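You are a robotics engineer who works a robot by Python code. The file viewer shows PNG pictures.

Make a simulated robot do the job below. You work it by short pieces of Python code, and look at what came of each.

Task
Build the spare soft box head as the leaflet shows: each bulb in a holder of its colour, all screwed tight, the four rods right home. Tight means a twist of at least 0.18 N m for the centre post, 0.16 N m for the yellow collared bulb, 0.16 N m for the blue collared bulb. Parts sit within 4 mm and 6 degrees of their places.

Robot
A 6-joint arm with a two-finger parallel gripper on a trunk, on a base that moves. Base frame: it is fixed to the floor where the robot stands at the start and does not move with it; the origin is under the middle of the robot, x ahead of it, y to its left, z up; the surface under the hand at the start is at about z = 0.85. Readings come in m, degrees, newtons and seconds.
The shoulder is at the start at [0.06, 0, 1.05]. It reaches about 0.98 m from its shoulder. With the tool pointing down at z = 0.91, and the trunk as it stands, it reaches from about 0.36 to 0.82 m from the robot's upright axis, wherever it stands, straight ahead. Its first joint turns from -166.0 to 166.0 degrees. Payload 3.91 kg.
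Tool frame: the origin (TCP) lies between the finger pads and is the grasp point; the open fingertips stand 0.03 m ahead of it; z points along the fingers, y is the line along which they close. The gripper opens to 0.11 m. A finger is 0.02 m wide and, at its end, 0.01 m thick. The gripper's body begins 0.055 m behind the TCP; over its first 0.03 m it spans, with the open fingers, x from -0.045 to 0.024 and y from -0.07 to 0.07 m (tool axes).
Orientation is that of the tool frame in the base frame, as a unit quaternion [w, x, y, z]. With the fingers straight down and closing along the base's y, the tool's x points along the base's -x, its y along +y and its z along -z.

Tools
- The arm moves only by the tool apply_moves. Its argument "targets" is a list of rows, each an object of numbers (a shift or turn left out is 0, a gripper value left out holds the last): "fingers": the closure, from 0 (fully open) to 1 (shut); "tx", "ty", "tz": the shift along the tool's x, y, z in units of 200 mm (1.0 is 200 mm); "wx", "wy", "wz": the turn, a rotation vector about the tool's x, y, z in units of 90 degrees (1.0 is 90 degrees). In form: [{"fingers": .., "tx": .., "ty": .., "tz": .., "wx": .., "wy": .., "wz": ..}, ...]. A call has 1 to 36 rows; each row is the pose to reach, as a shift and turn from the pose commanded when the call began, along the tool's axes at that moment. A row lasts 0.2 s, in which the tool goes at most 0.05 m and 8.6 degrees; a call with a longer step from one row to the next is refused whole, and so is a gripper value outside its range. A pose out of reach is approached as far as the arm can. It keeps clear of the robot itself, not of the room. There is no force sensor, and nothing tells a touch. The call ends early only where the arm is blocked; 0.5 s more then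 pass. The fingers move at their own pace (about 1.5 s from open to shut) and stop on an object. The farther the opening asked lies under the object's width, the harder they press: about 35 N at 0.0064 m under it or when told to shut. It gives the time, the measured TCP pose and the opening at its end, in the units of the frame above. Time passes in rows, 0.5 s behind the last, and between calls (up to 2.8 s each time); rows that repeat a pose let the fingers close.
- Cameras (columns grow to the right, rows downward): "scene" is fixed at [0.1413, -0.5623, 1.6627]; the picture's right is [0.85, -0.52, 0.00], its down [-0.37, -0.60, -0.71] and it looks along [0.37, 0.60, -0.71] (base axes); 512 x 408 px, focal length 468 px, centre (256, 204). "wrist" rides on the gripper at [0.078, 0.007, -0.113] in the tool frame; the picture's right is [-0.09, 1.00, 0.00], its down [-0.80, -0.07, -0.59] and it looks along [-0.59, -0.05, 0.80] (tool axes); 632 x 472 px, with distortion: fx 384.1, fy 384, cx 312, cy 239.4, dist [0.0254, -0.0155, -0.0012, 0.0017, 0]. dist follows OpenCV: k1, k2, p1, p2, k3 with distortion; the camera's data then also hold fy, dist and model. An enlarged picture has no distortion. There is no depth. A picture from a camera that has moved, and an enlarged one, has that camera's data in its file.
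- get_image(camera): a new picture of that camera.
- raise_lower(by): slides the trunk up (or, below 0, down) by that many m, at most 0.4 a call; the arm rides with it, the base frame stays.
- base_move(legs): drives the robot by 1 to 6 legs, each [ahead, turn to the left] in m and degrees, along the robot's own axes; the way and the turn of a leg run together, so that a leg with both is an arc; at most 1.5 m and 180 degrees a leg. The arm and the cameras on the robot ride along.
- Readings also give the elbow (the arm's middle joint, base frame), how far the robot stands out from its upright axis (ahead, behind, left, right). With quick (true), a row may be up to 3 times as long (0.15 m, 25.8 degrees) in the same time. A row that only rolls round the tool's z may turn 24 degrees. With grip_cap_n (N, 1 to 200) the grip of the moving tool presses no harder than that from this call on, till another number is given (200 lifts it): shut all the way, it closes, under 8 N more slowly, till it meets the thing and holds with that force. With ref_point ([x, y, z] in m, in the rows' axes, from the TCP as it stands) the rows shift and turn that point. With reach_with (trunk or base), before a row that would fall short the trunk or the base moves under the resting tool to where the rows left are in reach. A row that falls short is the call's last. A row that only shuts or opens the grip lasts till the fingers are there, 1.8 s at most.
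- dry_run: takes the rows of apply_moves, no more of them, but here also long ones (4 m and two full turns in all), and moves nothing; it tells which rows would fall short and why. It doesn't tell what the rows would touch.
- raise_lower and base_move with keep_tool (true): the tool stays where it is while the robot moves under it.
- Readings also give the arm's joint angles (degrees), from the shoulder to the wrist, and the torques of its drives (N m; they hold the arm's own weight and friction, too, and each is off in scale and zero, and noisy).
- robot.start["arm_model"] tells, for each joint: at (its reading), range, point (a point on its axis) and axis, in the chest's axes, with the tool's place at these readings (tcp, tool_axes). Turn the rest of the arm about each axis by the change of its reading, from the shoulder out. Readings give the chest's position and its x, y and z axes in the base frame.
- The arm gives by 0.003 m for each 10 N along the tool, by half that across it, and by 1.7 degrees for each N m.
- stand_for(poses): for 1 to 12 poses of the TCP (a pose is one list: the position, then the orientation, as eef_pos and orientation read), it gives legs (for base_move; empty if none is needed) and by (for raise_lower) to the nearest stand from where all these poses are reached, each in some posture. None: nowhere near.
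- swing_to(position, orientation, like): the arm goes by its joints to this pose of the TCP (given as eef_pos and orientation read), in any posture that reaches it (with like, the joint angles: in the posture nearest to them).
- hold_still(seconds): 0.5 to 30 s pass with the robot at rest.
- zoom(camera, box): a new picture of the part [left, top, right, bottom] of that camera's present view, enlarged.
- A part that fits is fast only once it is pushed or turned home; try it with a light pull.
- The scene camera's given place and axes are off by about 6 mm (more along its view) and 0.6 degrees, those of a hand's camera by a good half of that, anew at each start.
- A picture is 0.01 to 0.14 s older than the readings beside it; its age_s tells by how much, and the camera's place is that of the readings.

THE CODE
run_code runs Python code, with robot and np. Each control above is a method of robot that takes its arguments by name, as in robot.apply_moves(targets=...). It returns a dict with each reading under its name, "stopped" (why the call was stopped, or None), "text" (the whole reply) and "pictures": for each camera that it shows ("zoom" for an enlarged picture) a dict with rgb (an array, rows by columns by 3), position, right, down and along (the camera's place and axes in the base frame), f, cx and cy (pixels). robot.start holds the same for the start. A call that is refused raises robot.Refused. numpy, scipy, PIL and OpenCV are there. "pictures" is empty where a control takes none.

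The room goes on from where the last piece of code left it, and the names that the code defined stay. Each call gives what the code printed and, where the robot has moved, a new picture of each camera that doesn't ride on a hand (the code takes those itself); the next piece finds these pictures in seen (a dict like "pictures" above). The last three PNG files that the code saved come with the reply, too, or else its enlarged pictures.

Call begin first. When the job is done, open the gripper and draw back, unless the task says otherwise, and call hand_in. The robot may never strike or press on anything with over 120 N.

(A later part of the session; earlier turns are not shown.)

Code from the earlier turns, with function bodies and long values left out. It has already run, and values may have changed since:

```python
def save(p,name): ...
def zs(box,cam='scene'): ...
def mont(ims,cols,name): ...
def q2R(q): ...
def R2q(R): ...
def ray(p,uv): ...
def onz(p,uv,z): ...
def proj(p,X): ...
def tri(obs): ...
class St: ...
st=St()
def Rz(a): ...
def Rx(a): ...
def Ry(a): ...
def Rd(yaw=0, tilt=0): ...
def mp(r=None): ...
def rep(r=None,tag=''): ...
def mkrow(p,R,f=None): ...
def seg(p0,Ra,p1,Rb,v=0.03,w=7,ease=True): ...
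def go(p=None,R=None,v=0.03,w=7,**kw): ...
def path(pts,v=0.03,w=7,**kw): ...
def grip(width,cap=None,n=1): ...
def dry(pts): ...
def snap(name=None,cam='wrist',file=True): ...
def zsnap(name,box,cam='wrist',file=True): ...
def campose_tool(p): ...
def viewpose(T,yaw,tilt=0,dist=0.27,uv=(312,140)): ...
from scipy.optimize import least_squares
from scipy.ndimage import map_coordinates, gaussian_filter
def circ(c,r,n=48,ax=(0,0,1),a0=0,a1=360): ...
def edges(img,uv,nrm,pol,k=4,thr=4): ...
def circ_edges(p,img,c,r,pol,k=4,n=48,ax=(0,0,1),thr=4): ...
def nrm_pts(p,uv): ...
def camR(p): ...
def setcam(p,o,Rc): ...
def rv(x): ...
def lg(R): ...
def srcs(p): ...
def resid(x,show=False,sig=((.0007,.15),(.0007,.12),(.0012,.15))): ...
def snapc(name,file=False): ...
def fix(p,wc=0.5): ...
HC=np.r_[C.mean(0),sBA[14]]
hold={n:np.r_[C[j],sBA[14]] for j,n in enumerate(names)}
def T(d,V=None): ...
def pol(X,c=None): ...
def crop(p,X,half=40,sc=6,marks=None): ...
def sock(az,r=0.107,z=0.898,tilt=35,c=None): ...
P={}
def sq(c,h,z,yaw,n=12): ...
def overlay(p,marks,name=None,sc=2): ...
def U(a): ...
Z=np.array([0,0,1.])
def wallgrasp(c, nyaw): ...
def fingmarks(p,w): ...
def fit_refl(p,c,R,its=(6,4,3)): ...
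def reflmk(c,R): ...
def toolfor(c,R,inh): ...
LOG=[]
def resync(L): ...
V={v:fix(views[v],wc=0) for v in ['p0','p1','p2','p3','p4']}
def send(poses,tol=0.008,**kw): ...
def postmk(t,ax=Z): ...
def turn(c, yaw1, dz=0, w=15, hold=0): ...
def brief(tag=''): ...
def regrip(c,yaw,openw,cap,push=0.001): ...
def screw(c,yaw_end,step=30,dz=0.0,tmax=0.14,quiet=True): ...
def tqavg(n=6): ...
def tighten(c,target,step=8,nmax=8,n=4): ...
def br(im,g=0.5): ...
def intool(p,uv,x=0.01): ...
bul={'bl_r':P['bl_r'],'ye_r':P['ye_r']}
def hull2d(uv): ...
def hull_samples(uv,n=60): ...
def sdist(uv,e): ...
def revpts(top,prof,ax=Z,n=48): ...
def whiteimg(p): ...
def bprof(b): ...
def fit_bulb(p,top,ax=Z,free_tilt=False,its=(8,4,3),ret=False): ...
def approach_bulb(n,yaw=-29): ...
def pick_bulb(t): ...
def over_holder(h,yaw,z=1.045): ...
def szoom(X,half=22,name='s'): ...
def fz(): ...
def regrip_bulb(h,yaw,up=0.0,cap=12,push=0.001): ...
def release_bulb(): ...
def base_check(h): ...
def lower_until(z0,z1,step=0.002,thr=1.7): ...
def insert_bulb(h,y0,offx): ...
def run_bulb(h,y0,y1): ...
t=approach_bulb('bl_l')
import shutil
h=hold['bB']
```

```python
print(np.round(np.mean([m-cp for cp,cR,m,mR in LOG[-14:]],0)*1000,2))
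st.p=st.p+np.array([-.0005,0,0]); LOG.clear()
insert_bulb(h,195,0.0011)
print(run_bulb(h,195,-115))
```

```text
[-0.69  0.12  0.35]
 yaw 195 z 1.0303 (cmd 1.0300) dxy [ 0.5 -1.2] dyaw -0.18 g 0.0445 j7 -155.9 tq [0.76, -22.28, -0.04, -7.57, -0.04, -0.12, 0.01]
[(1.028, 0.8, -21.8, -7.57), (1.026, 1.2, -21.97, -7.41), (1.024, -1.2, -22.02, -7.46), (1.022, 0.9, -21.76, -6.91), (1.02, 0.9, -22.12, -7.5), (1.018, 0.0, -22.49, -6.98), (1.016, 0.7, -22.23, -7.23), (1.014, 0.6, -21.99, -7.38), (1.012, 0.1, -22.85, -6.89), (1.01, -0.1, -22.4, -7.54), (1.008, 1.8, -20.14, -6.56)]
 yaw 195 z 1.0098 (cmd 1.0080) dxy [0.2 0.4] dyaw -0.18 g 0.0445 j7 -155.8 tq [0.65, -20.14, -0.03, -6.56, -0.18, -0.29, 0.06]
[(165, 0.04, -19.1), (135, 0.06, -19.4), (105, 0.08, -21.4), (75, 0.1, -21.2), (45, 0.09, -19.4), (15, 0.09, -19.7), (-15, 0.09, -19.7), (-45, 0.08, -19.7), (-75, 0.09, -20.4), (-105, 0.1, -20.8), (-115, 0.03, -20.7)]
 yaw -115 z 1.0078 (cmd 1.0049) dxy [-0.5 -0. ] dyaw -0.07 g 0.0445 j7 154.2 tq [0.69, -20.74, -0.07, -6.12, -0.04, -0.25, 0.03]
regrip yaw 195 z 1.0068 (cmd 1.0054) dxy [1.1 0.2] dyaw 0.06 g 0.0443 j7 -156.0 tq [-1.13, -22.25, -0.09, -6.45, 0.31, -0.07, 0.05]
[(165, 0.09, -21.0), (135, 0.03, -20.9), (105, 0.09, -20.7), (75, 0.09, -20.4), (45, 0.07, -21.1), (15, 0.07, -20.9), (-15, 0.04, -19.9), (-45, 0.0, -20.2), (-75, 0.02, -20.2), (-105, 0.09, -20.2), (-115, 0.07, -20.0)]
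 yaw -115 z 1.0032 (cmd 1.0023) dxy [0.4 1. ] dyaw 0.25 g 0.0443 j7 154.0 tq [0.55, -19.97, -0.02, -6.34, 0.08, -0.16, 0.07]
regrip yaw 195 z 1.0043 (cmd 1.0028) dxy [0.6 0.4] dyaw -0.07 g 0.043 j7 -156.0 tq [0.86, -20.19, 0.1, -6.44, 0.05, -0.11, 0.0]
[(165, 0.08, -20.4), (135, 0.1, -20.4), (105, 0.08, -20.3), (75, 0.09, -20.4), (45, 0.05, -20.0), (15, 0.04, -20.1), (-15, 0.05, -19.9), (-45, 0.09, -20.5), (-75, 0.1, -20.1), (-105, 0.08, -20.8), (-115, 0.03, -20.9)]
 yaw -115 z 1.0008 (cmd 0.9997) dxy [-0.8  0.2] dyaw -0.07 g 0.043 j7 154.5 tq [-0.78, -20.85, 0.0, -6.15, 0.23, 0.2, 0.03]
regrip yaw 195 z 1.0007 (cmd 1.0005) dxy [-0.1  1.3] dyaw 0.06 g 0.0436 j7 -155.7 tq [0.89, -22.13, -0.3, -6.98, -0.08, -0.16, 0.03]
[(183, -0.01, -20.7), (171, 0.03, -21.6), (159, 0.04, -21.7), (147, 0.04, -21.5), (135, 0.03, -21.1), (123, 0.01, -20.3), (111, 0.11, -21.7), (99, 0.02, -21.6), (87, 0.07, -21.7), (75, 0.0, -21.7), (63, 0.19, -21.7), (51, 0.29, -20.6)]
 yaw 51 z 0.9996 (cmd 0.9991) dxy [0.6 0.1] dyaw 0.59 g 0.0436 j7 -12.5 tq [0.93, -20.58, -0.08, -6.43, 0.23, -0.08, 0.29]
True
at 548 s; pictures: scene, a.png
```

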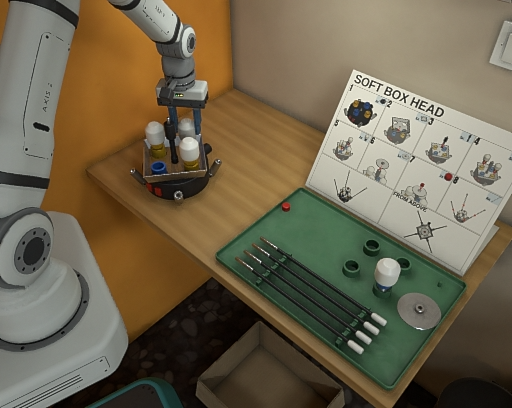

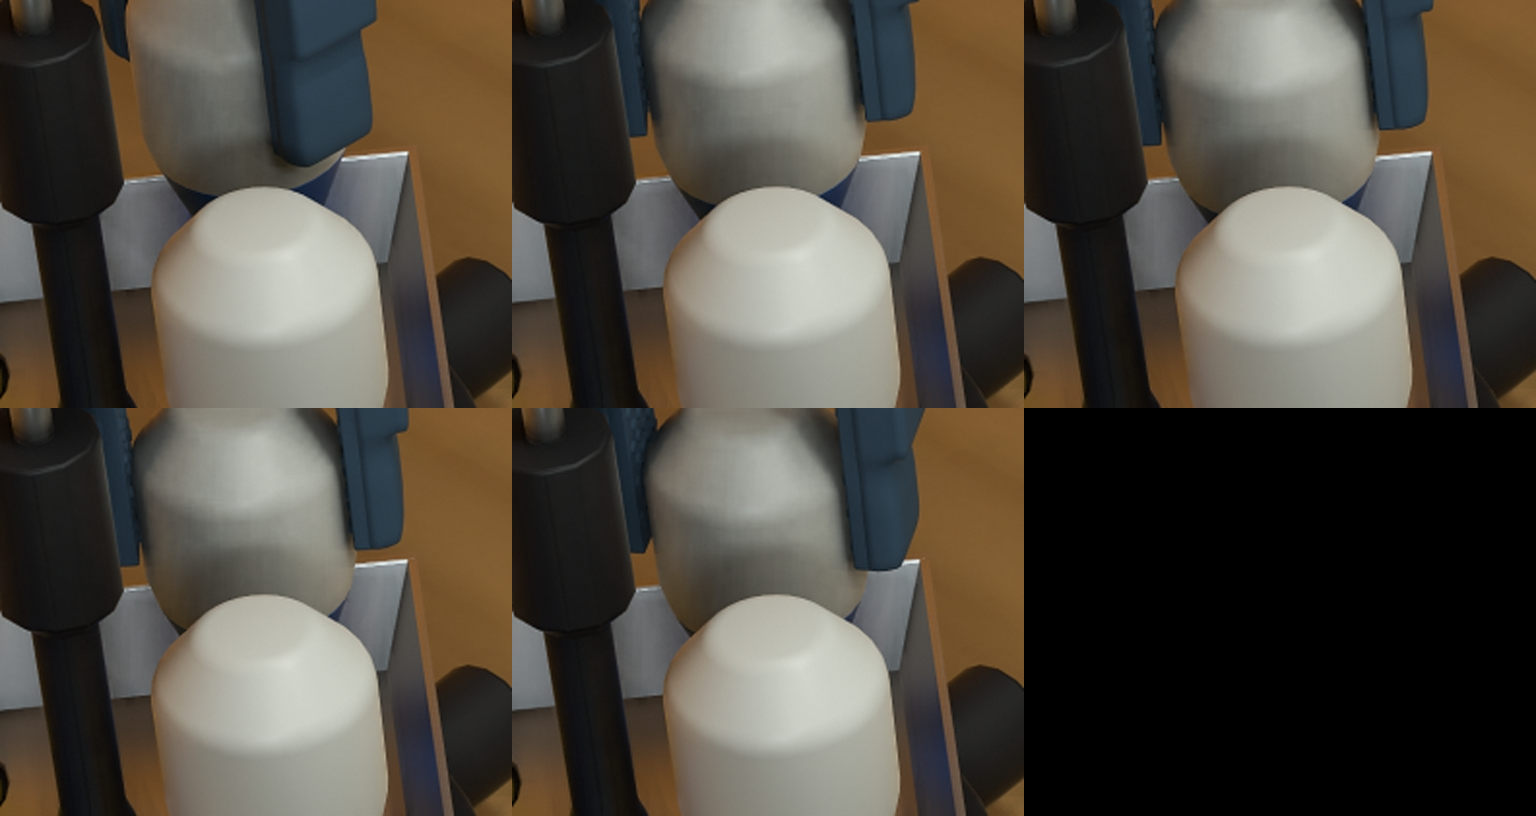

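```python
for k in range(2):
    turn(h,st.yaw-6); brief()
release_bulb()
t=approach_bulb('bl_r')
assert np.linalg.norm((t-bul['bl_r'])[:2])<0.0025
shutil.copy('a.png','b.png')
pick_bulb(t); h=hold['bD']
a,b=base_check(h)
```

```text
yaw 45 z 0.9995 (cmd 0.9991) dxy [0.6 0.1] dyaw 0.43 g 0.0436 j7 -6.3 tq [1.08, -21.59, 0.03, -7.03, 0.19, -0.03, 0.31]
 yaw 39 z 0.9995 (cmd 0.9991) dxy [0.9 0.5] dyaw 0.77 g 0.0444 j7 -0.6 tq [-0.34, -21.23, 0.01, -6.47, 0.46, 0.18, 0.38]
 t561 p [ 0.6494 -0.2058  0.9425] dp(mm) [-0.5  1.   0.6] dR [ 0.08 -0.14 -0.07] g 0.0619 j [19.3, 51.0, 0.0, 83.8, 0.3, 45.0, 9.6] tq [0.98, -26.82, -0.01, -7.31, -0.03, -0.07, -0.02] 
bulb fit [ 0.6495 -0.2074  0.9425] [0. 0. 1.] 76 0.1407658369133742
offset mm [-0.3892 -0.622  -1.4297] in tool [-0.4368 -1.0368 -0.2674]
 t564 p [ 0.65   -0.2084  0.9437] dp(mm) [ 0.5 -1.   1.8] dR [ 0.08 -0.14 -0.07] g 0.044 j [19.4, 51.0, 0.0, 83.8, 0.2, 45.1, 9.6] tq [0.42, -25.48, 0.07, -7.03, -0.1, -0.19, 0.07] 
 t568 p [ 0.6487 -0.2064  1.1599] dp(mm) [-0.8  1.  -0.1] dR [ 0.08 -0.14 -0.07] g 0.044 j [19.4, 35.6, 0.0, 75.3, 0.2, 68.9, 9.6] tq [0.43, -23.73, -0.11, -8.47, -0.02, -0.04, 0.05] 
 t575 p [0.3875 0.303  1.075 ] dp(mm) [-0.6 -0.2  0. ] dR [ 0.1  -0.13 -0.14] g 0.044 j [-42.8, 19.0, 0.0, 118.1, -0.1, 42.8, 60.1] tq [0.78, -16.63, 0.05, -7.11, -0.04, 0.03, 0.01] 
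 t577 p [0.3889 0.3036 1.0749] dp(mm) [ 0.8  0.4 -0.1] dR [-0.21  0.15 -0.02] g 0.044 j [-42.7, 19.2, 0.0, 117.7, 0.0, 43.2, -120.4] tq [0.55, -15.96, 0.01, -7.18, -0.01, 0.02, 0.04]
at 577 s; pictures: scene, b.png, a.png
```

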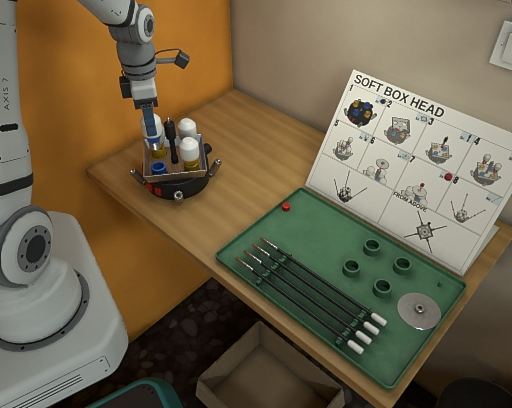

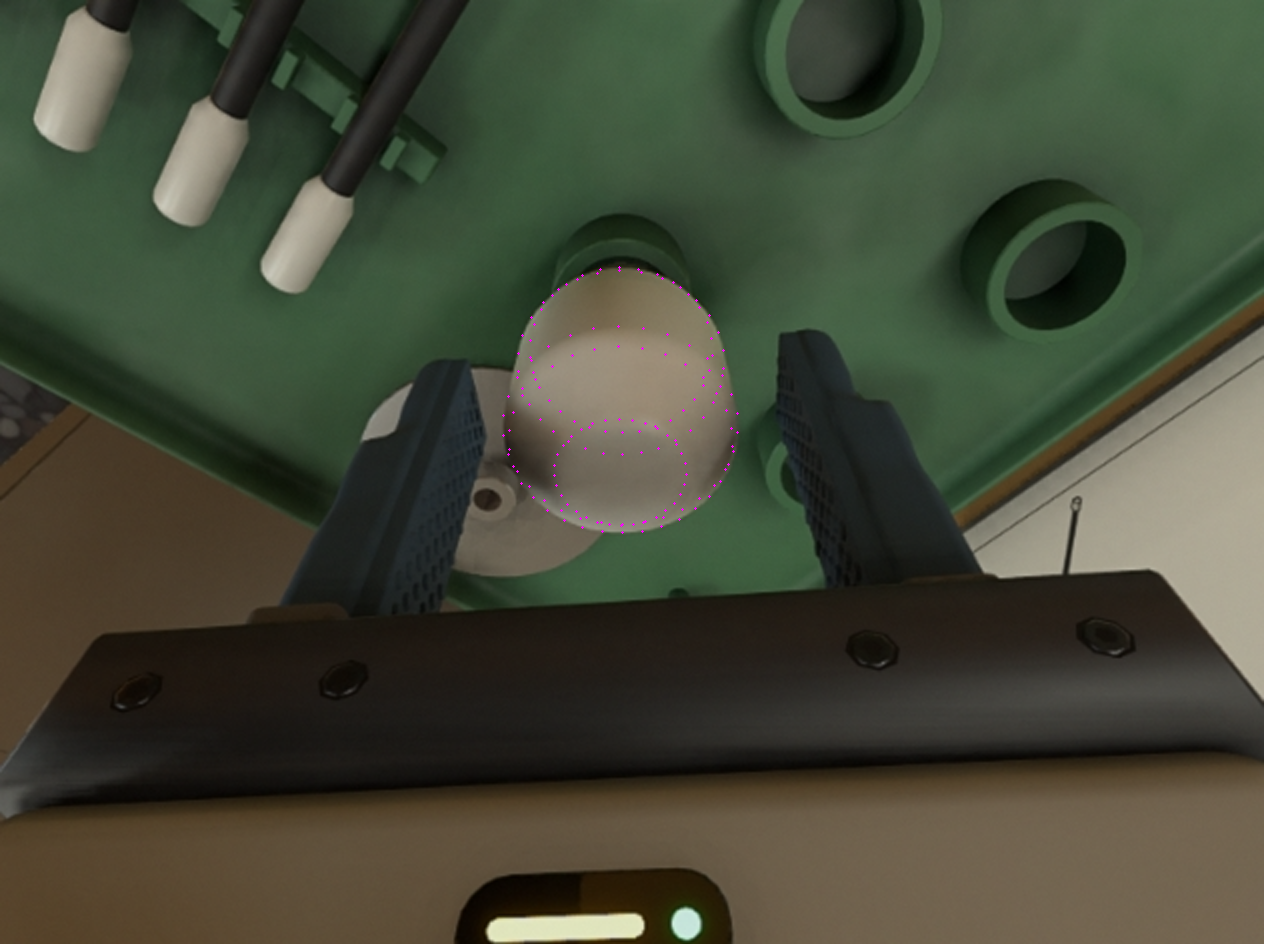

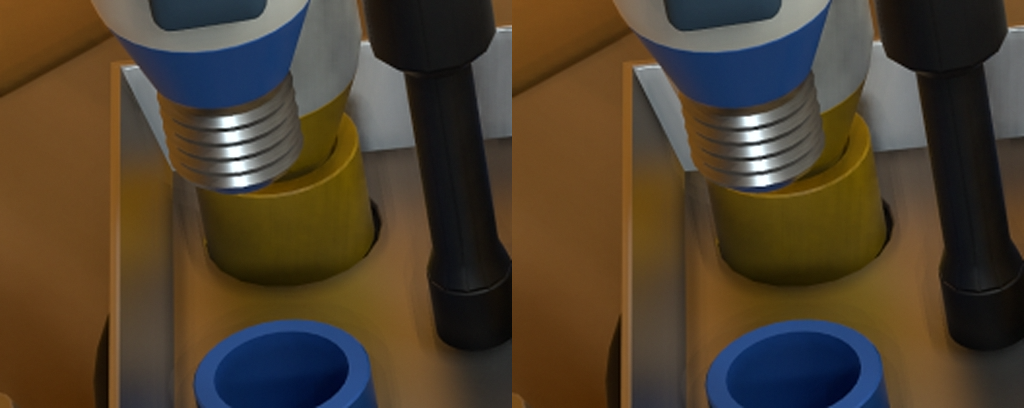

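```python
insert_bulb(h,195,0.0007)
print(run_bulb(h,195,-115))
```

```text
yaw 195 z 1.0295 (cmd 1.0300) dxy [1.2 0.2] dyaw -0.07 g 0.044 j7 -152.5 tq [0.57, -17.88, -0.08, -6.49, -0.03, -0.09, 0.04]
[(1.028, -0.3, -16.99, -6.09), (1.026, -0.5, -17.22, -6.18), (1.024, -0.1, -17.48, -6.06), (1.022, 0.4, -17.16, -6.07), (1.02, -0.7, -17.6, -6.11), (1.018, 0.6, -17.9, -6.11), (1.016, -0.3, -17.65, -6.11), (1.014, 1.2, -17.11, -6.08), (1.012, 0.0, -17.65, -5.93), (1.01, 0.4, -18.53, -7.08), (1.008, 2.4, -14.46, -5.24)]
 yaw 195 z 1.0104 (cmd 1.0080) dxy [-0.6 -0.1] dyaw -0.07 g 0.044 j7 -152.4 tq [0.8, -14.46, -0.1, -5.24, -0.16, -0.26, 0.07]
[(165, 0.1, -15.6), (135, 0.02, -15.1), (105, 0.07, -15.7), (75, 0.1, -14.9), (45, 0.05, -15.2), (15, 0.06, -15.0), (-15, 0.08, -15.4), (-45, 0.05, -15.1), (-75, 0.07, -15.2), (-105, 0.05, -15.1), (-115, 0.03, -15.7)]
 yaw -115 z 1.0071 (cmd 1.0049) dxy [-1.  -0.1] dyaw 0.25 g 0.044 j7 157.2 tq [0.76, -15.66, -0.1, -5.11, -0.08, -0.33, 0.03]
regrip yaw 195 z 1.0065 (cmd 1.0054) dxy [ 0.4 -0.9] dyaw 0.06 g 0.0437 j7 -152.6 tq [0.75, -15.28, 0.02, -5.5, 0.03, -0.25, -0.02]
[(165, 0.07, -16.8), (135, 0.04, -16.1), (105, 0.09, -16.6), (75, 0.08, -16.4), (45, -0.02, -16.4), (15, 0.07, -16.3), (-15, -0.03, -16.8), (-45, 0.07, -16.6), (-75, 0.07, -16.1), (-105, 0.07, -16.0), (-115, 0.01, -15.9)]
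 yaw -115 z 1.0032 (cmd 1.0023) dxy [-0.8  0.4] dyaw 0.09 g 0.0439 j7 157.3 tq [2.19, -15.94, 0.04, -4.68, -0.37, 0.18, 0.01]
regrip yaw 195 z 1.0045 (cmd 1.0028) dxy [-0.3  0.7] dyaw 0.06 g 0.0437 j7 -152.3 tq [0.69, -15.39, -0.06, -5.47, -0.01, -0.21, -0.01]
[(165, 0.08, -16.5), (135, 0.07, -16.4), (105, 0.06, -16.9), (75, 0.08, -16.9), (45, 0.03, -16.5), (15, 0.03, -16.2), (-15, 0.08, -16.7), (-45, 0.03, -16.2), (-75, 0.07, -16.5), (-105, 0.04, -16.8), (-115, 0.07, -16.4)]
 yaw -115 z 1.0016 (cmd 0.9997) dxy [0.5 0. ] dyaw 0.09 g 0.0437 j7 157.7 tq [1.39, -16.45, 0.04, -5.81, 0.03, -0.13, 0.07]
regrip yaw 195 z 1.0011 (cmd 1.0005) dxy [-0.2  1. ] dyaw -0.05 g 0.044 j7 -152.0 tq [0.62, -17.56, -0.04, -6.02, -0.08, -0.12, 0.02]
[(183, -0.01, -16.5), (171, 0.0, -16.0), (159, 0.07, -16.1), (147, 0.05, -16.0), (135, 0.0, -16.2), (123, 0.02, -16.1), (111, -0.02, -16.6), (99, 0.06, -16.3), (87, 0.02, -16.9), (75, 0.04, -16.6), (63, 0.18, -18.3), (51, 0.24, -17.3)]
 yaw 51 z 1.0001 (cmd 0.9991) dxy [-0.6  0.2] dyaw 0.34 g 0.0439 j7 -8.5 tq [1.09, -17.31, 0.01, -6.13, 0.28, -0.06, 0.24]
True
at 645 s; pictures: scene, a.png
```

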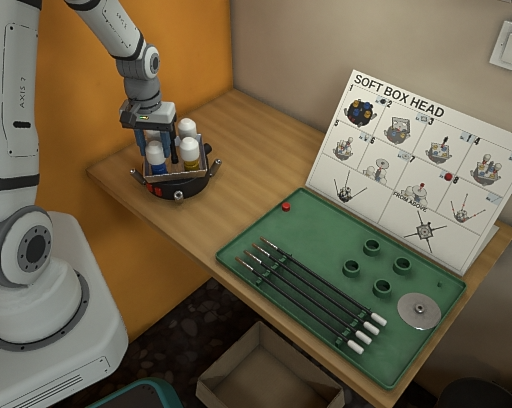

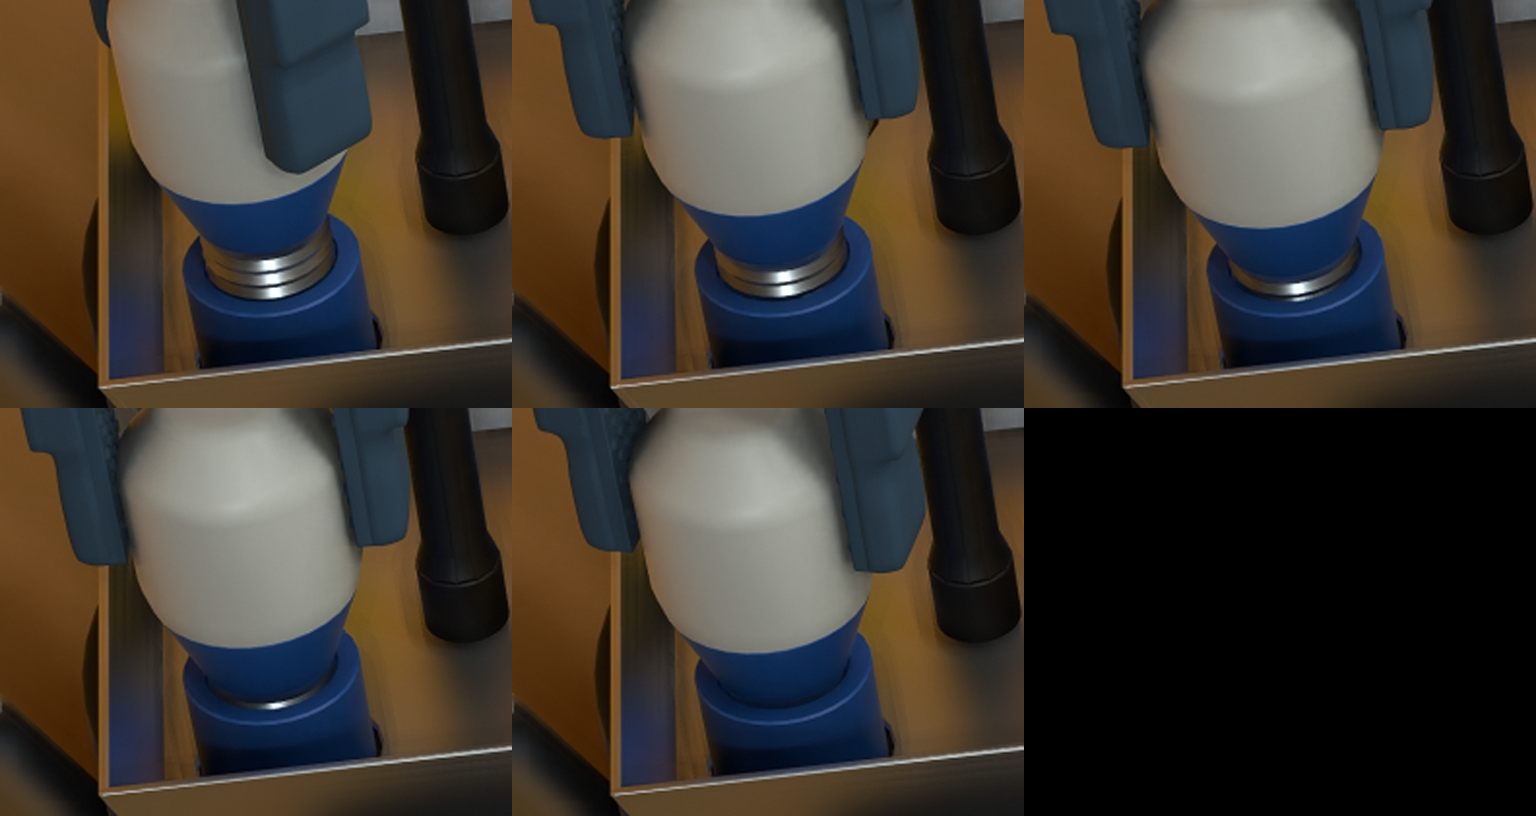

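```python
for k in range(3):
    turn(h,st.yaw-6); brief()
release_bulb(); grip(0.07)
def zat(name,X,half=40,p=None):
    p=p or fix(snapc(name+'_f')); u,v=proj(p,X)[0]
    u=min(max(u,half*4/3),632-half*4/3); v=min(max(v,half),472-half)
    z=zsnap(name,[u-half*4/3,v-half,u+half*4/3,v+half],file=False); z['cp'],z['cR']=st.p.copy(),st.R.copy(); V[name]=fix(z); V[name+'_f']=p; return V[name]
pin=np.r_[HC[:2],1.0405]; ims=[]
for k,yaw in enumerate((40,130,-50)):
    go(np.r_[HC[:2],1.11]-U(yaw)*0.02,Rd(yaw)) if k<2 else (turn(st.p,yaw,w=20),go(np.r_[HC[:2],1.11]-U(yaw)*0.02,Rd(yaw))); st.yaw=yaw
    z=zat('pin%d'%k,pin-Z*.01,50); ims.append(overlay(z,postmk(pin)[:72],sc=1))
dh=P['dischub']
path([(np.r_[st.p[:2],1.13],None),(np.r_[dh[:2],1.08],Rd(-30))])
for k,yaw in enumerate((-45,16,60)):
    go(np.r_[dh[:2],0.96]-U(yaw)*0.005,Rd(yaw)); st.yaw=yaw
    z=zat('d%d'%k,dh,50); ims.append(overlay(z,np.vstack([circ(dh,.008,24),circ(dh,.0045,12),circ(dh-Z*.009,.008,24)]),sc=1))
mont(ims,3,'a.png'); overlay(V['d1_f'],circ(dh-Z*.010,.045,36),'b.png')
```

```text
yaw 45 z 1.0001 (cmd 0.9991) dxy [-0.6  0.2] dyaw 0.69 g 0.0439 j7 -2.7 tq [1.08, -17.43, 0.05, -6.09, 0.26, -0.1, 0.29]
 yaw 39 z 1.0000 (cmd 0.9991) dxy [-0.5  0.3] dyaw 0.77 g 0.044 j7 3.1 tq [1.09, -17.12, 0.03, -5.83, 0.28, -0.05, 0.37]
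 yaw 33 z 1.0000 (cmd 0.9991) dxy [-0.3  0.4] dyaw 0.61 g 0.0438 j7 9.2 tq [0.93, -16.94, 0.02, -5.94, 0.22, 0.02, 0.33]
at 670 s; pictures: scene, a.png, b.png
```

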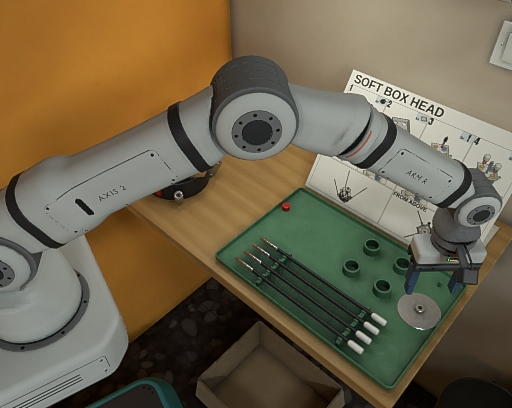

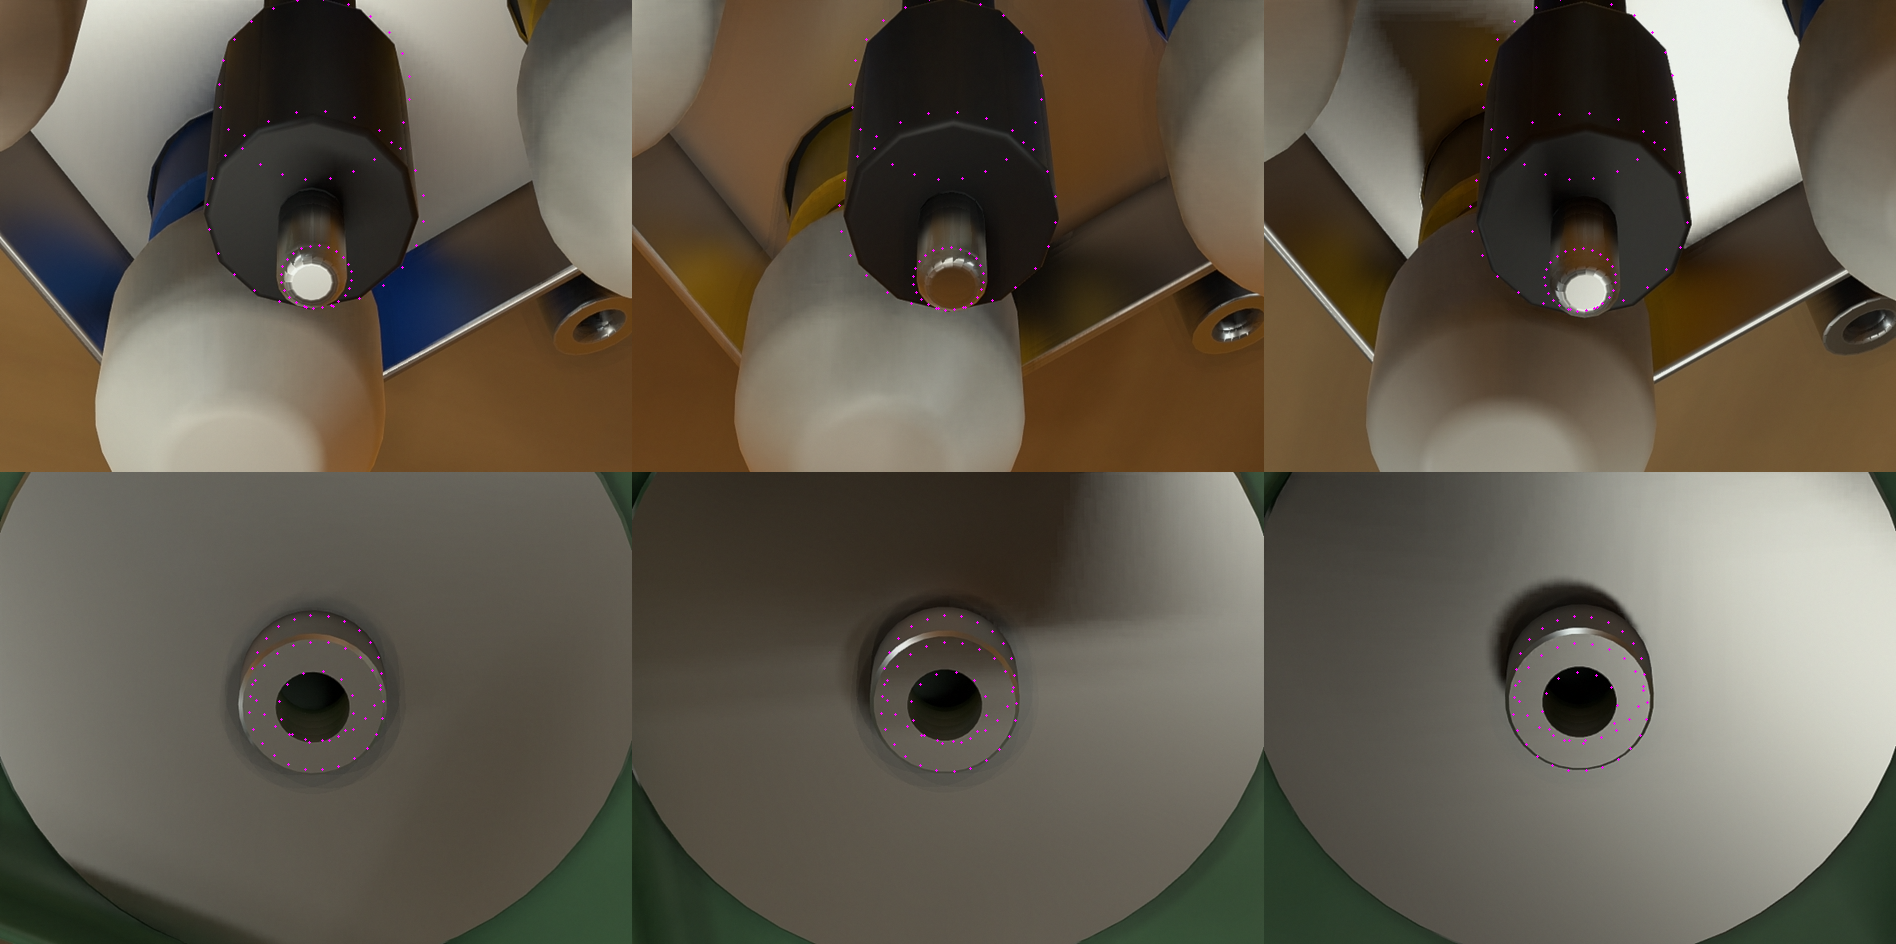

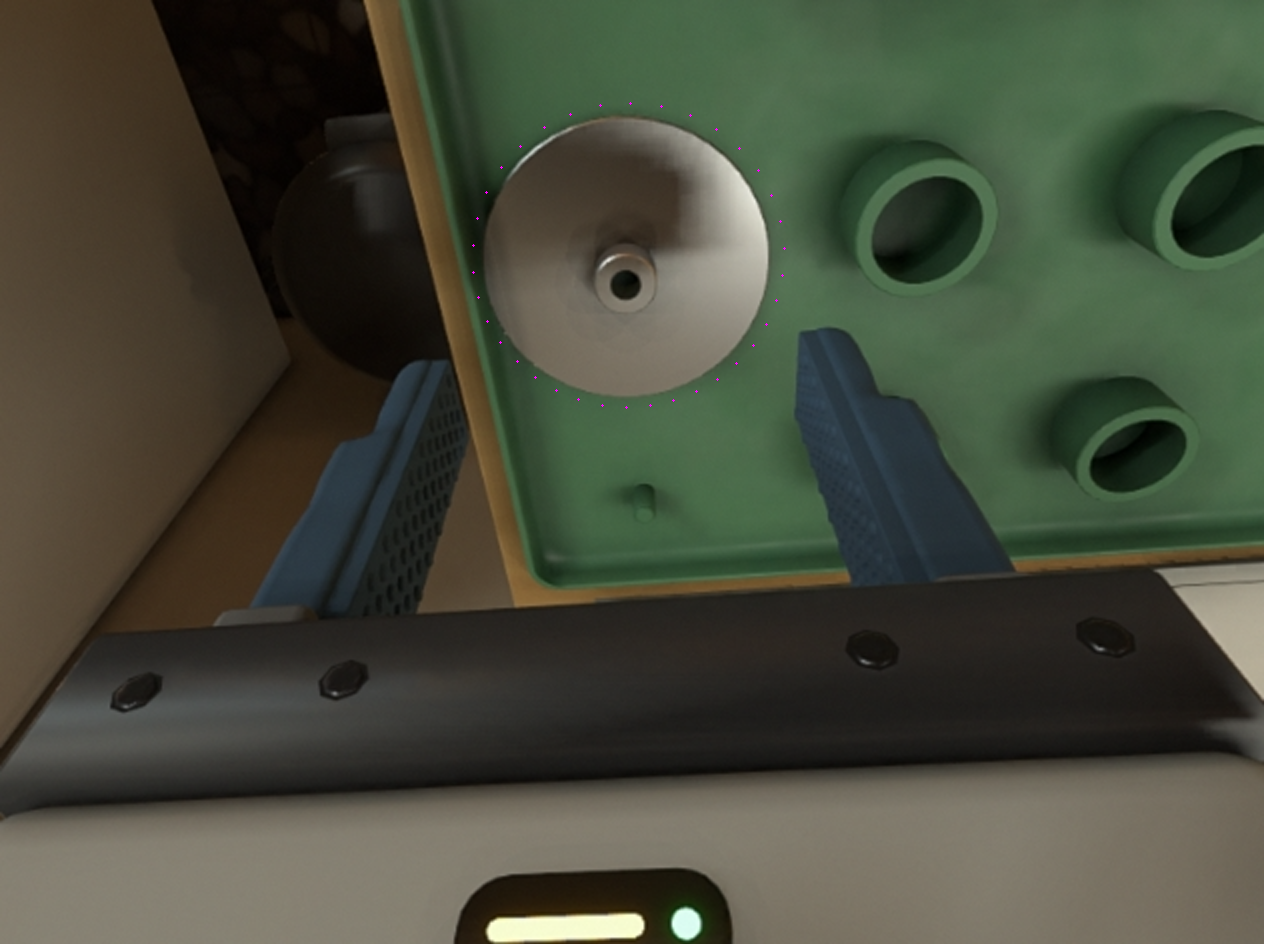

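```python
pin,e=T({'pin0':(312,282),'pin1':(320,283),'pin2':(322,292)},V); print(pin,e)
ph,e=T({'pin0':(312,214),'pin1':(320,216),'pin2':(321,222)},V); print('post head top',ph,e)
dh,e=T({'d0':(313,235),'d1':(313,233),'d2':(316,230),'p0':(267,49),'p1':(268.5,70.5),'p2':(259.5,120.5),'p3':(288,158.5),'p4':(322,31),'q0':(312,62),'q1':(215,98)},V); print(dh,e)
dh2,e=T({'d0':(313,235),'d1':(313,233),'d2':(316,230)},V); print(dh2,e)
# disc rim fit
ob=[]
for v in ('d0_f','d1_f','d2_f','q0','q1','p4'):
    p=V[v]; im=p['rgb'].astype(float); img=im[...,0]-im[...,1]
    e=circ_edges(p,img,dh-Z*.009,.0415,-1,k=4,thr=2); ob.append((p,e))
ss=least_squares(lambda x:np.concatenate([sdist(proj(p,circ(x[:3],x[3],64)),e) for p,e in ob]),np.r_[dh-Z*.009,.0415],loss='cauchy',f_scale=.7,x_scale=.001); print(ss.x,np.median(abs(ss.fun)))
```

```text
[0.4383 0.3249 1.0421] [0.3 0.5 0.7]
post head top [0.4382 0.325  1.0256] [0.3 0.5 0.8]
[ 0.6816 -0.2796  0.8649] [0.3 0.3 0.4 0.8 0.4 1.3 1.1 0.3 0.2 0.5]
[ 0.6814 -0.2799  0.8651] [0.1 0.1 0.1]
[ 0.6816 -0.2799  0.8548  0.0419] 0.3613316908420785
at 670 s; pictures: none, as the robot has not moved
```

```python
dh=np.array([0.6815,-0.2798,0.865])
grip(0.034); go(np.r_[dh[:2],0.92],Rd(16)); st.yaw=16; go(np.r_[dh[:2],0.8875],v=0.008); rep()
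def hubmk(c,ax=Z): return np.vstack([circ(c,.009,24,ax),circ(c,.0045,16,ax),circ(c-ax*.010,.0419,48,ax)])
a=overlay(zat('dg',dh,75),hubmk(dh),sc=1)
grip(0.022); grip(0.0,cap=15,n=2); rep()
go(st.p+Z*0.02,v=0.008); rep()
b=overlay(zat('dg2',dh+Z*.02,75),hubmk(dh+Z*.02),sc=1)
mont([a,b],2,'a.png')
```

```text
t676 p [ 0.6837 -0.2794  0.8882] dp(mm) [2.2 0.4 0.7] dR [ 0.24 -0.08  0.1 ] g 0.034 j [24.3, 63.6, 0.0, 66.6, 0.2, 49.7, -40.6] tq [0.68, -28.94, -0.03, -7.48, -0.05, -0.12, 0.0] 
 t678 p [ 0.6807 -0.2792  0.8884] dp(mm) [-0.8  0.6  0.9] dR [0.11 0.02 0.1 ] g 0.017 j [24.3, 63.5, 0.0, 66.9, 0.2, 49.6, -40.5] tq [0.56, -28.51, 0.04, -7.18, 0.09, 0.15, -0.04] 
 t680 p [ 0.6814 -0.2795  0.9075] dp(mm) [-0.1  0.3  0. ] dR [0.11 0.02 0.1 ] g 0.017 j [24.2, 61.6, 0.0, 67.3, 0.2, 51.0, -40.5] tq [0.79, -28.72, -0.07, -7.8, -0.06, 0.05, 0.03]
at 680 s; pictures: scene, a.png
```

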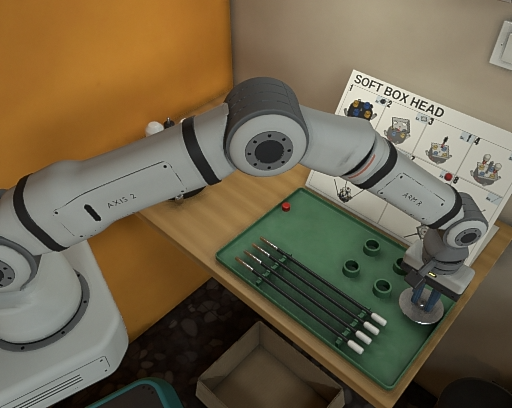

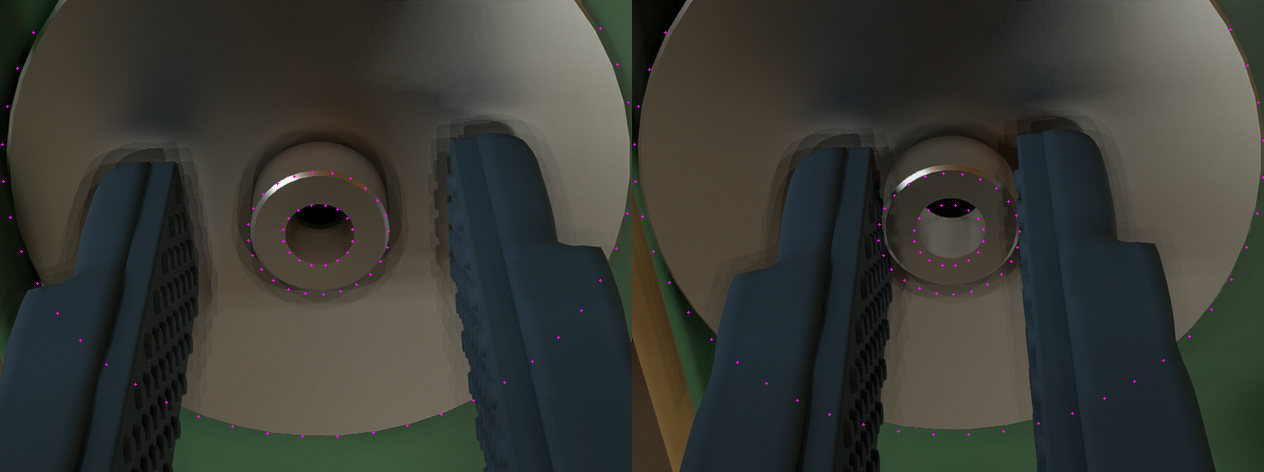

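```python
z=V['dg2']; o_,d_=ray(z,(319,227)); o_=z['fR'].T@(o_-z['fp']); d_=z['fR'].T@d_
for zz in (.0225,.0235,.0245): print(o_+d_*(zz-o_[2])/d_[2])
pin=np.array([0.4382,0.3251,1.042])
path([(np.r_[st.p[:2],1.14],None),(np.r_[pin[:2],1.14],Rd(-17)),(np.r_[pin[:2],1.10],Rd(-17))],v=0.025); st.yaw=-17; rep()
a=szoom(pin+Z*.02,26); turn(pin,163,w=20); rep(); b=szoom(pin+Z*.02,26)
c=zat('dg3',st.p-Z*.0225,75)
mont([a['rgb'],b['rgb'],overlay(c,hubmk(c['fp']+c['fR'][:,2]*.0235),sc=1)],3,'a.png')
```

```text
[0.0012 0.0002 0.0225]
[0.0006 0.0002 0.0235]
[0.     0.0001 0.0245]
 t689 p [0.4383 0.3254 1.0998] dp(mm) [ 0.1  0.3 -0.2] dR [-0.03 -0.23 -0.02] g 0.017 j [-40.7, 22.8, 0.0, 107.0, -0.2, 50.1, 57.8] tq [0.77, -18.91, -0.06, -7.44, -0.08, -0.12, -0.03] 
 t692 p [0.4394 0.3241 1.1024] dp(mm) [ 1.2 -1.   2.4] dR [ 0.    0.   -0.02] g 0.017 j [-40.7, 22.7, 0.0, 107.0, 0.0, 50.2, -122.3] tq [0.78, -18.53, 0.01, -7.44, 0.05, -0.13, 0.0]
at 692 s; pictures: scene, a.png
```

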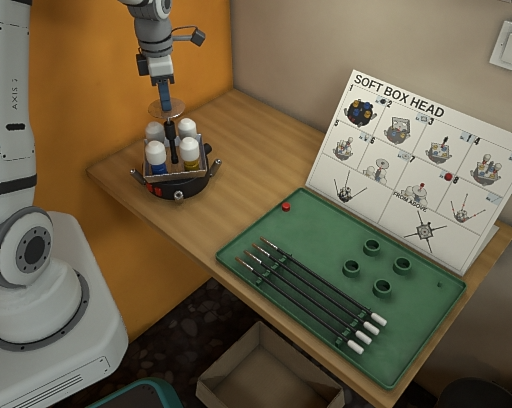

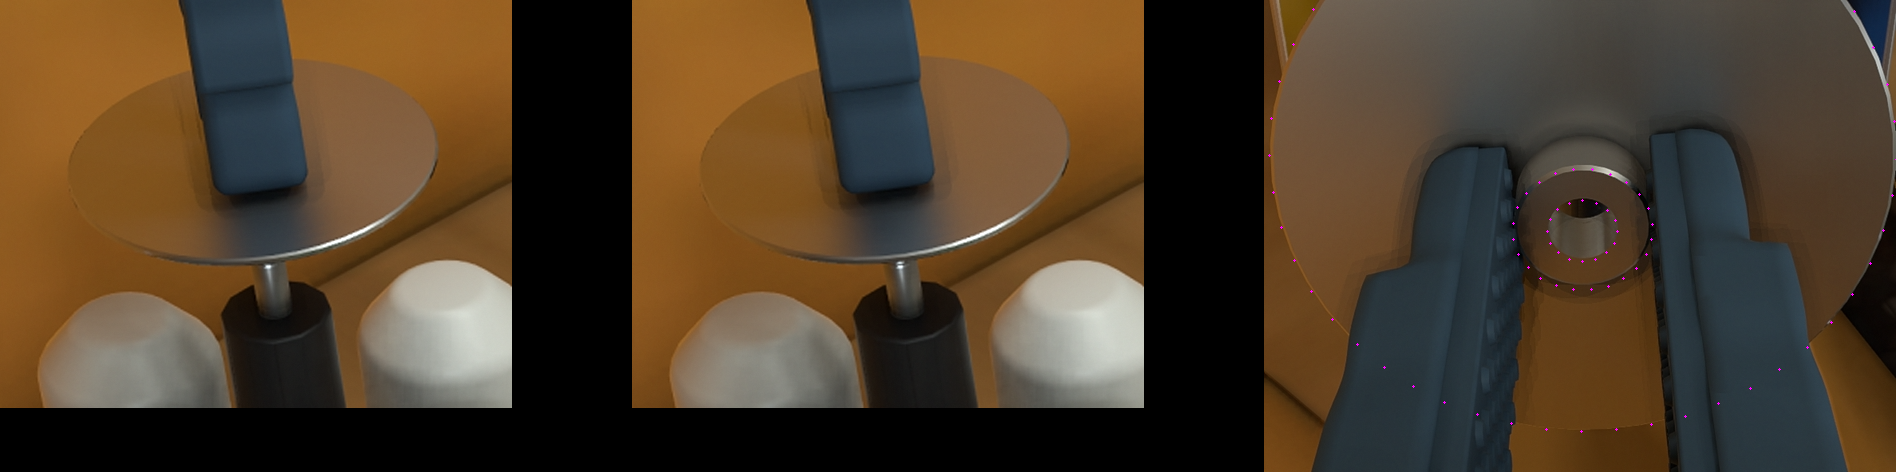

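```python
go(np.r_[pin[:2],1.09]-st.R[:,0]*0.0004)
print(lower_until(1.080,1.0585,step=0.0015,thr=1.5)); brief()
a=szoom(pin,26); c=zat('dg3',st.p-Z*.0225,75); mont([a['rgb'],c['rgb']],2,'a.png')
```

```text
yaw 163 z 1.0794 (cmd 1.0800) dxy [0.9 0.4] dyaw -0.14 g 0.017 j7 -122.1 tq [0.72, -18.37, -0.09, -7.75, -0.05, -0.1, 0.04]
[(1.0785, 0.6, -18.38, -7.58), (1.077, 0.5, -18.36, -7.27), (1.0755, 0.8, -18.56, -7.19), (1.074, 1.4, -18.68, -7.14), (1.0725, -0.2, -18.71, -7.01), (1.071, 1.0, -18.84, -7.12), (1.0695, -0.3, -18.69, -7.08), (1.068, -0.7, -18.73, -7.35), (1.0665, -0.8, -18.58, -7.5), (1.065, 0.7, -18.17, -7.18), (1.0635, 0.3, -18.71, -7.28), (1.062, -0.4, -18.81, -7.36), (1.0605, 0.7, -18.82, -7.33), (1.059, 1.6, -17.9, -6.84), (1.0585, 2.1, -16.57, -6.46)]
True
 yaw 163 z 1.0606 (cmd 1.0585) dxy [-1.4 -0.3] dyaw -0.14 g 0.017 j7 -122.1 tq [0.79, -16.57, -0.15, -6.46, -0.07, -0.22, 0.03]
at 700 s; pictures: scene, a.png
```

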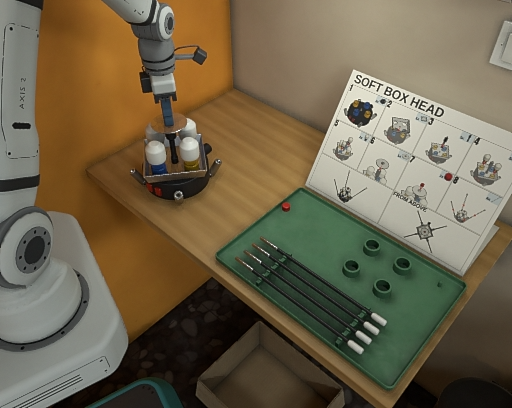

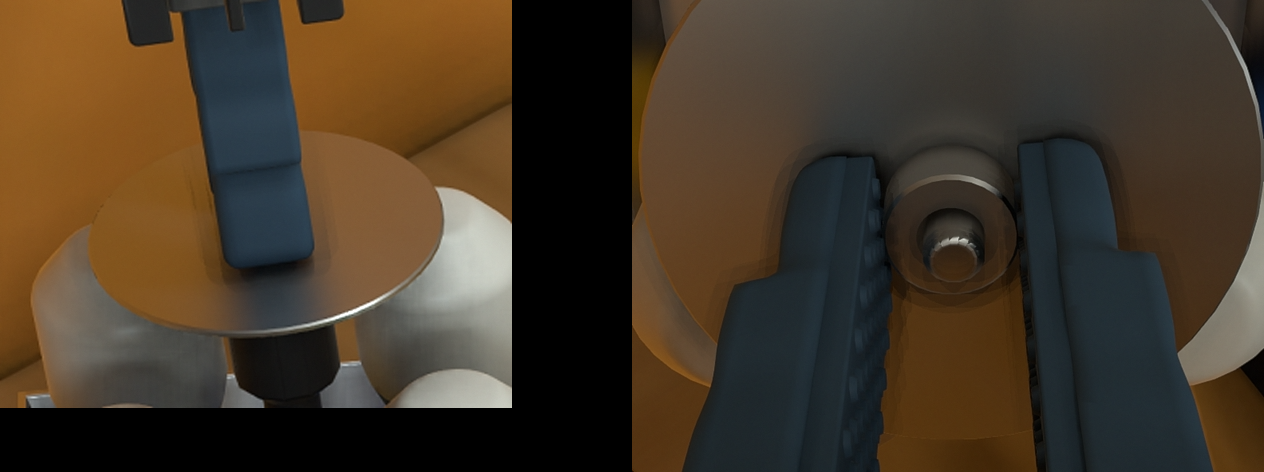

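```python
go(st.p+Z*0.0015); grip(0.04); go(st.p+Z*0.05,v=0.015)
ims=[]
z=zat('dd',pin-Z*.005,30); ims.append(overlay(z,np.vstack([circ(pin,.003,12),circ(np.r_[pin[:2],1.0365],.009,24)]),sc=1))
turn(st.p,16,w=20)
ims.append(szoom(pin,20)['rgb'])
cp_=P['captop']
path([(np.r_[st.p[:2],1.13],None),(np.r_[cp_[:2]-[.02,0],1.10],Rd(16))])
for k,(yaw,tilt) in enumerate(((-40,0),(60,0),(16,-25))):
    p_,R_=viewpose(cp_,yaw,tilt,0.21,(312,140)); go(p_,R_); st.yaw=yaw
    z=zat('c%d'%k,cp_-Z*.005,32); ims.append(overlay(z,np.vstack([circ(cp_,.009,24),circ(cp_-Z*.012,.009,24)]),sc=1))
mont(ims,3,'a.png')
```

```text
at 717 s; pictures: scene, a.png
```

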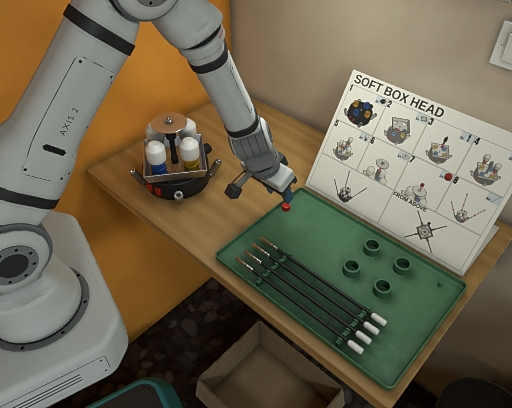

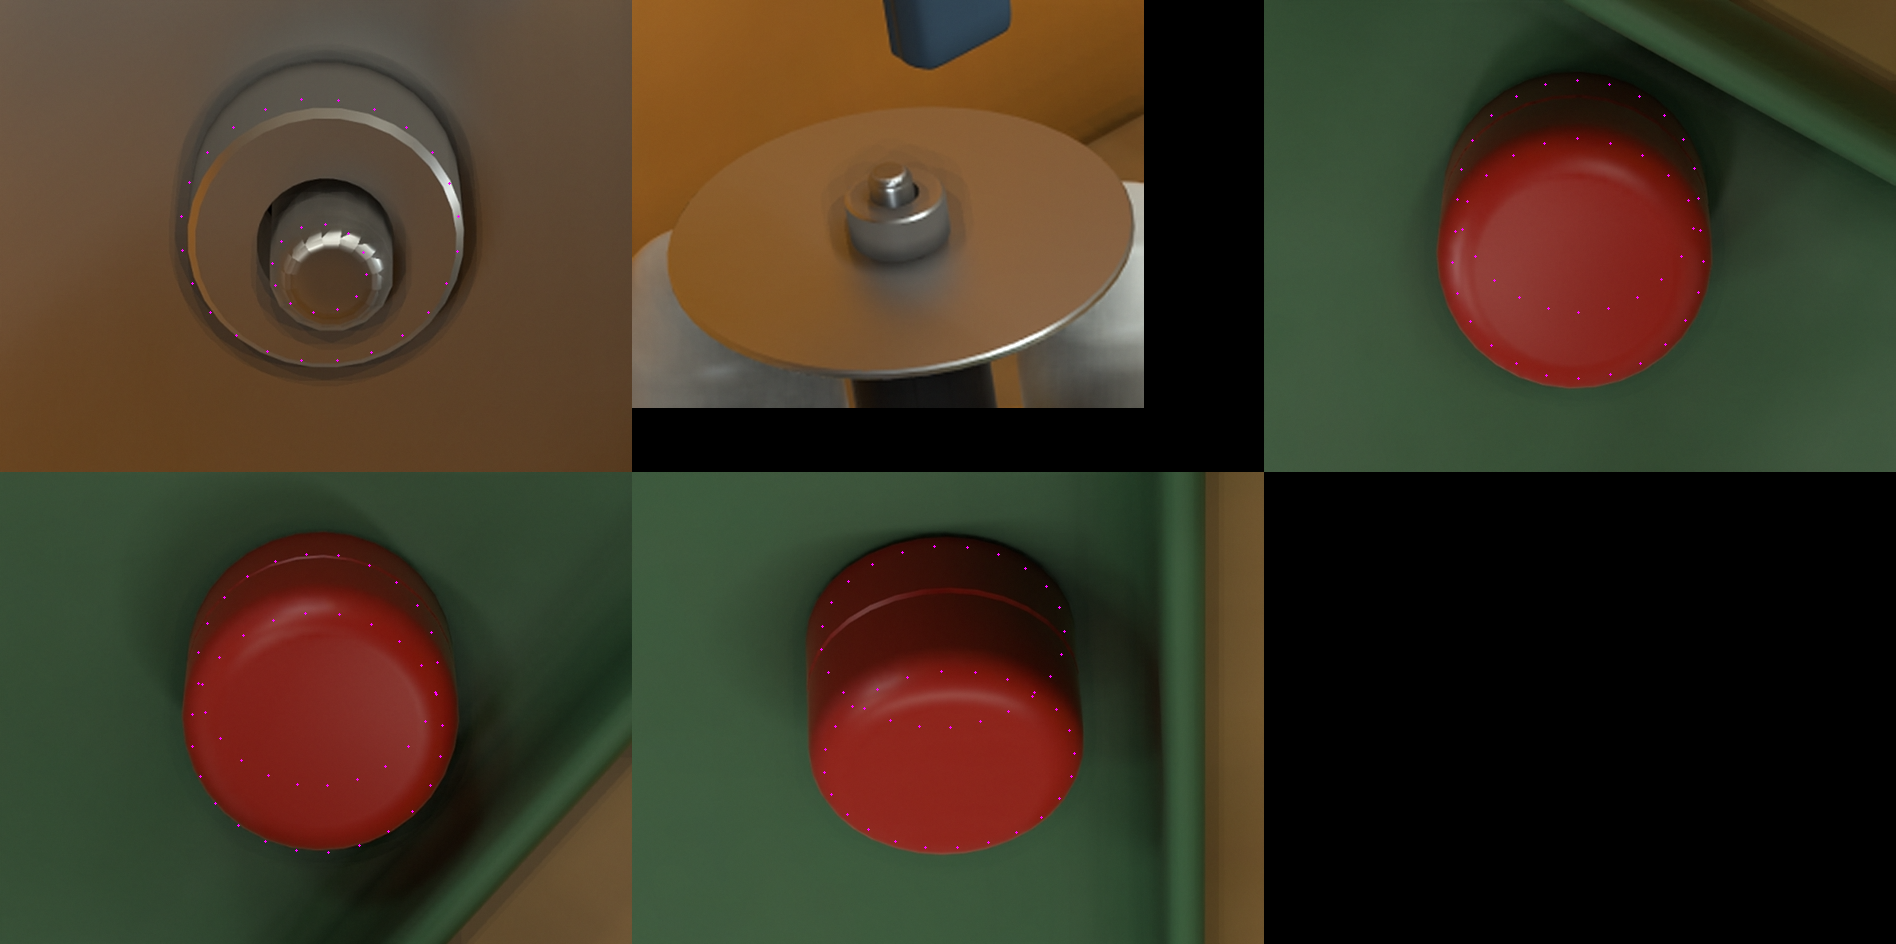

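```python
def capprof(r=.010,h=.0125): return [(0,r-.002),(.0006,r-.0006),(.002,r),(h,r)]
x=np.r_[cp_,.010,.0125]
for k in (25,10,5):
    ob=[]
    for v in ('c0','c1','c2'):
        p=V[v]; im=p['rgb'].astype(float); pts,nr=hull_samples(proj(p,revpts(x[:3],capprof(*x[3:]))))
        ob.append((p,edges(gaussian_filter(im[...,0]-im[...,1],1),pts,nr,-1,k,thr=1)))
    ss=least_squares(lambda x:np.concatenate([sdist(proj(p,revpts(x[:3],capprof(*x[3:]))),e) for p,e in ob]),x,loss='soft_l1',f_scale=3,x_scale=.001); x=ss.x
print(x,np.median(abs(ss.fun)))
cap=x[:3].copy(); caph=x[4]
grip(0.036)
go(np.r_[cap[:2],0.95],Rd(-74)); st.yaw=-74; go(np.r_[cap[:2],0.8865],v=0.01); rep()
a=overlay(zat('cg',cap,60),revpts(cap,capprof(),n=24),sc=1)
grip(0.024); grip(0.0,cap=25,n=2); rep()
go(st.p+Z*0.02,v=0.008); rep()
b=overlay(zat('cg2',cap+Z*.02,60),revpts(cap+Z*.02,capprof(),n=24),sc=1)
mont([a,b],2,'a.png')
```

```text
[0.6156 0.0919 0.8665 0.0098 0.013 ] 1.4336556233494946
NOTE ["out of reach, approached as far as the arm can: row 3 (row 3: the arm can't take that pose from this posture; short by 0.002 m and 5.0 degrees)"]
STOPPED clock: 718.8
eef_pos: [0.5841, 0.083, 0.9426]
orientation: [0.201, -0.071, 0.976, 0.032]
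grip_width: 0.0361
joint angles: [-8.3, 36.9, 0.0, 120.2, 108.5, 2.1, -108.2]
joint torques: [0.7, -20.16, -0.16, -5.23, 0.08, 0.12, -0.02]
elbow: [0.3306, 0.0375, 1.4539]
out of reach, approached as far as the arm can: row 3 (row 3: the arm can't take that pose from this posture; short by 0.002 m and 5.0 degrees)
joints allow a turn about the tool's z of: [290.0, -120.0]
trunk travel left (down, up): [-0.585, 0.025]
robot x, y, heading: [-0.0012, -0.0, -0.1]
stands out: [0.609, 0.26, 0.263, 0.263]
chest position: [-0.0004, 0.0005, 1.1586]
chest axes: [[1.0, 0.0, -0.0002], [0.0, 1.0, 0.0], [0.0002, 0.0, 1.0]]
Traceback (most recent call last):
  File "code61", line 13, in <module>
    go(np.r_[cap[:2],0.95],Rd(-74)); st.yaw=-74; go(np.r_[cap[:2],0.8865],v=0.01); rep()
    ~~^^^^^^^^^^^^^^^^^^^^^^^^^^^^^
  File "code5", line 50, in go
    return send(seg(st.p,st.R,p,R,v,w),**kw)
  File "code26", line 13, in send
    raise RuntimeError('stopped')
RuntimeError: stopped
at 719 s; pictures: scene
```

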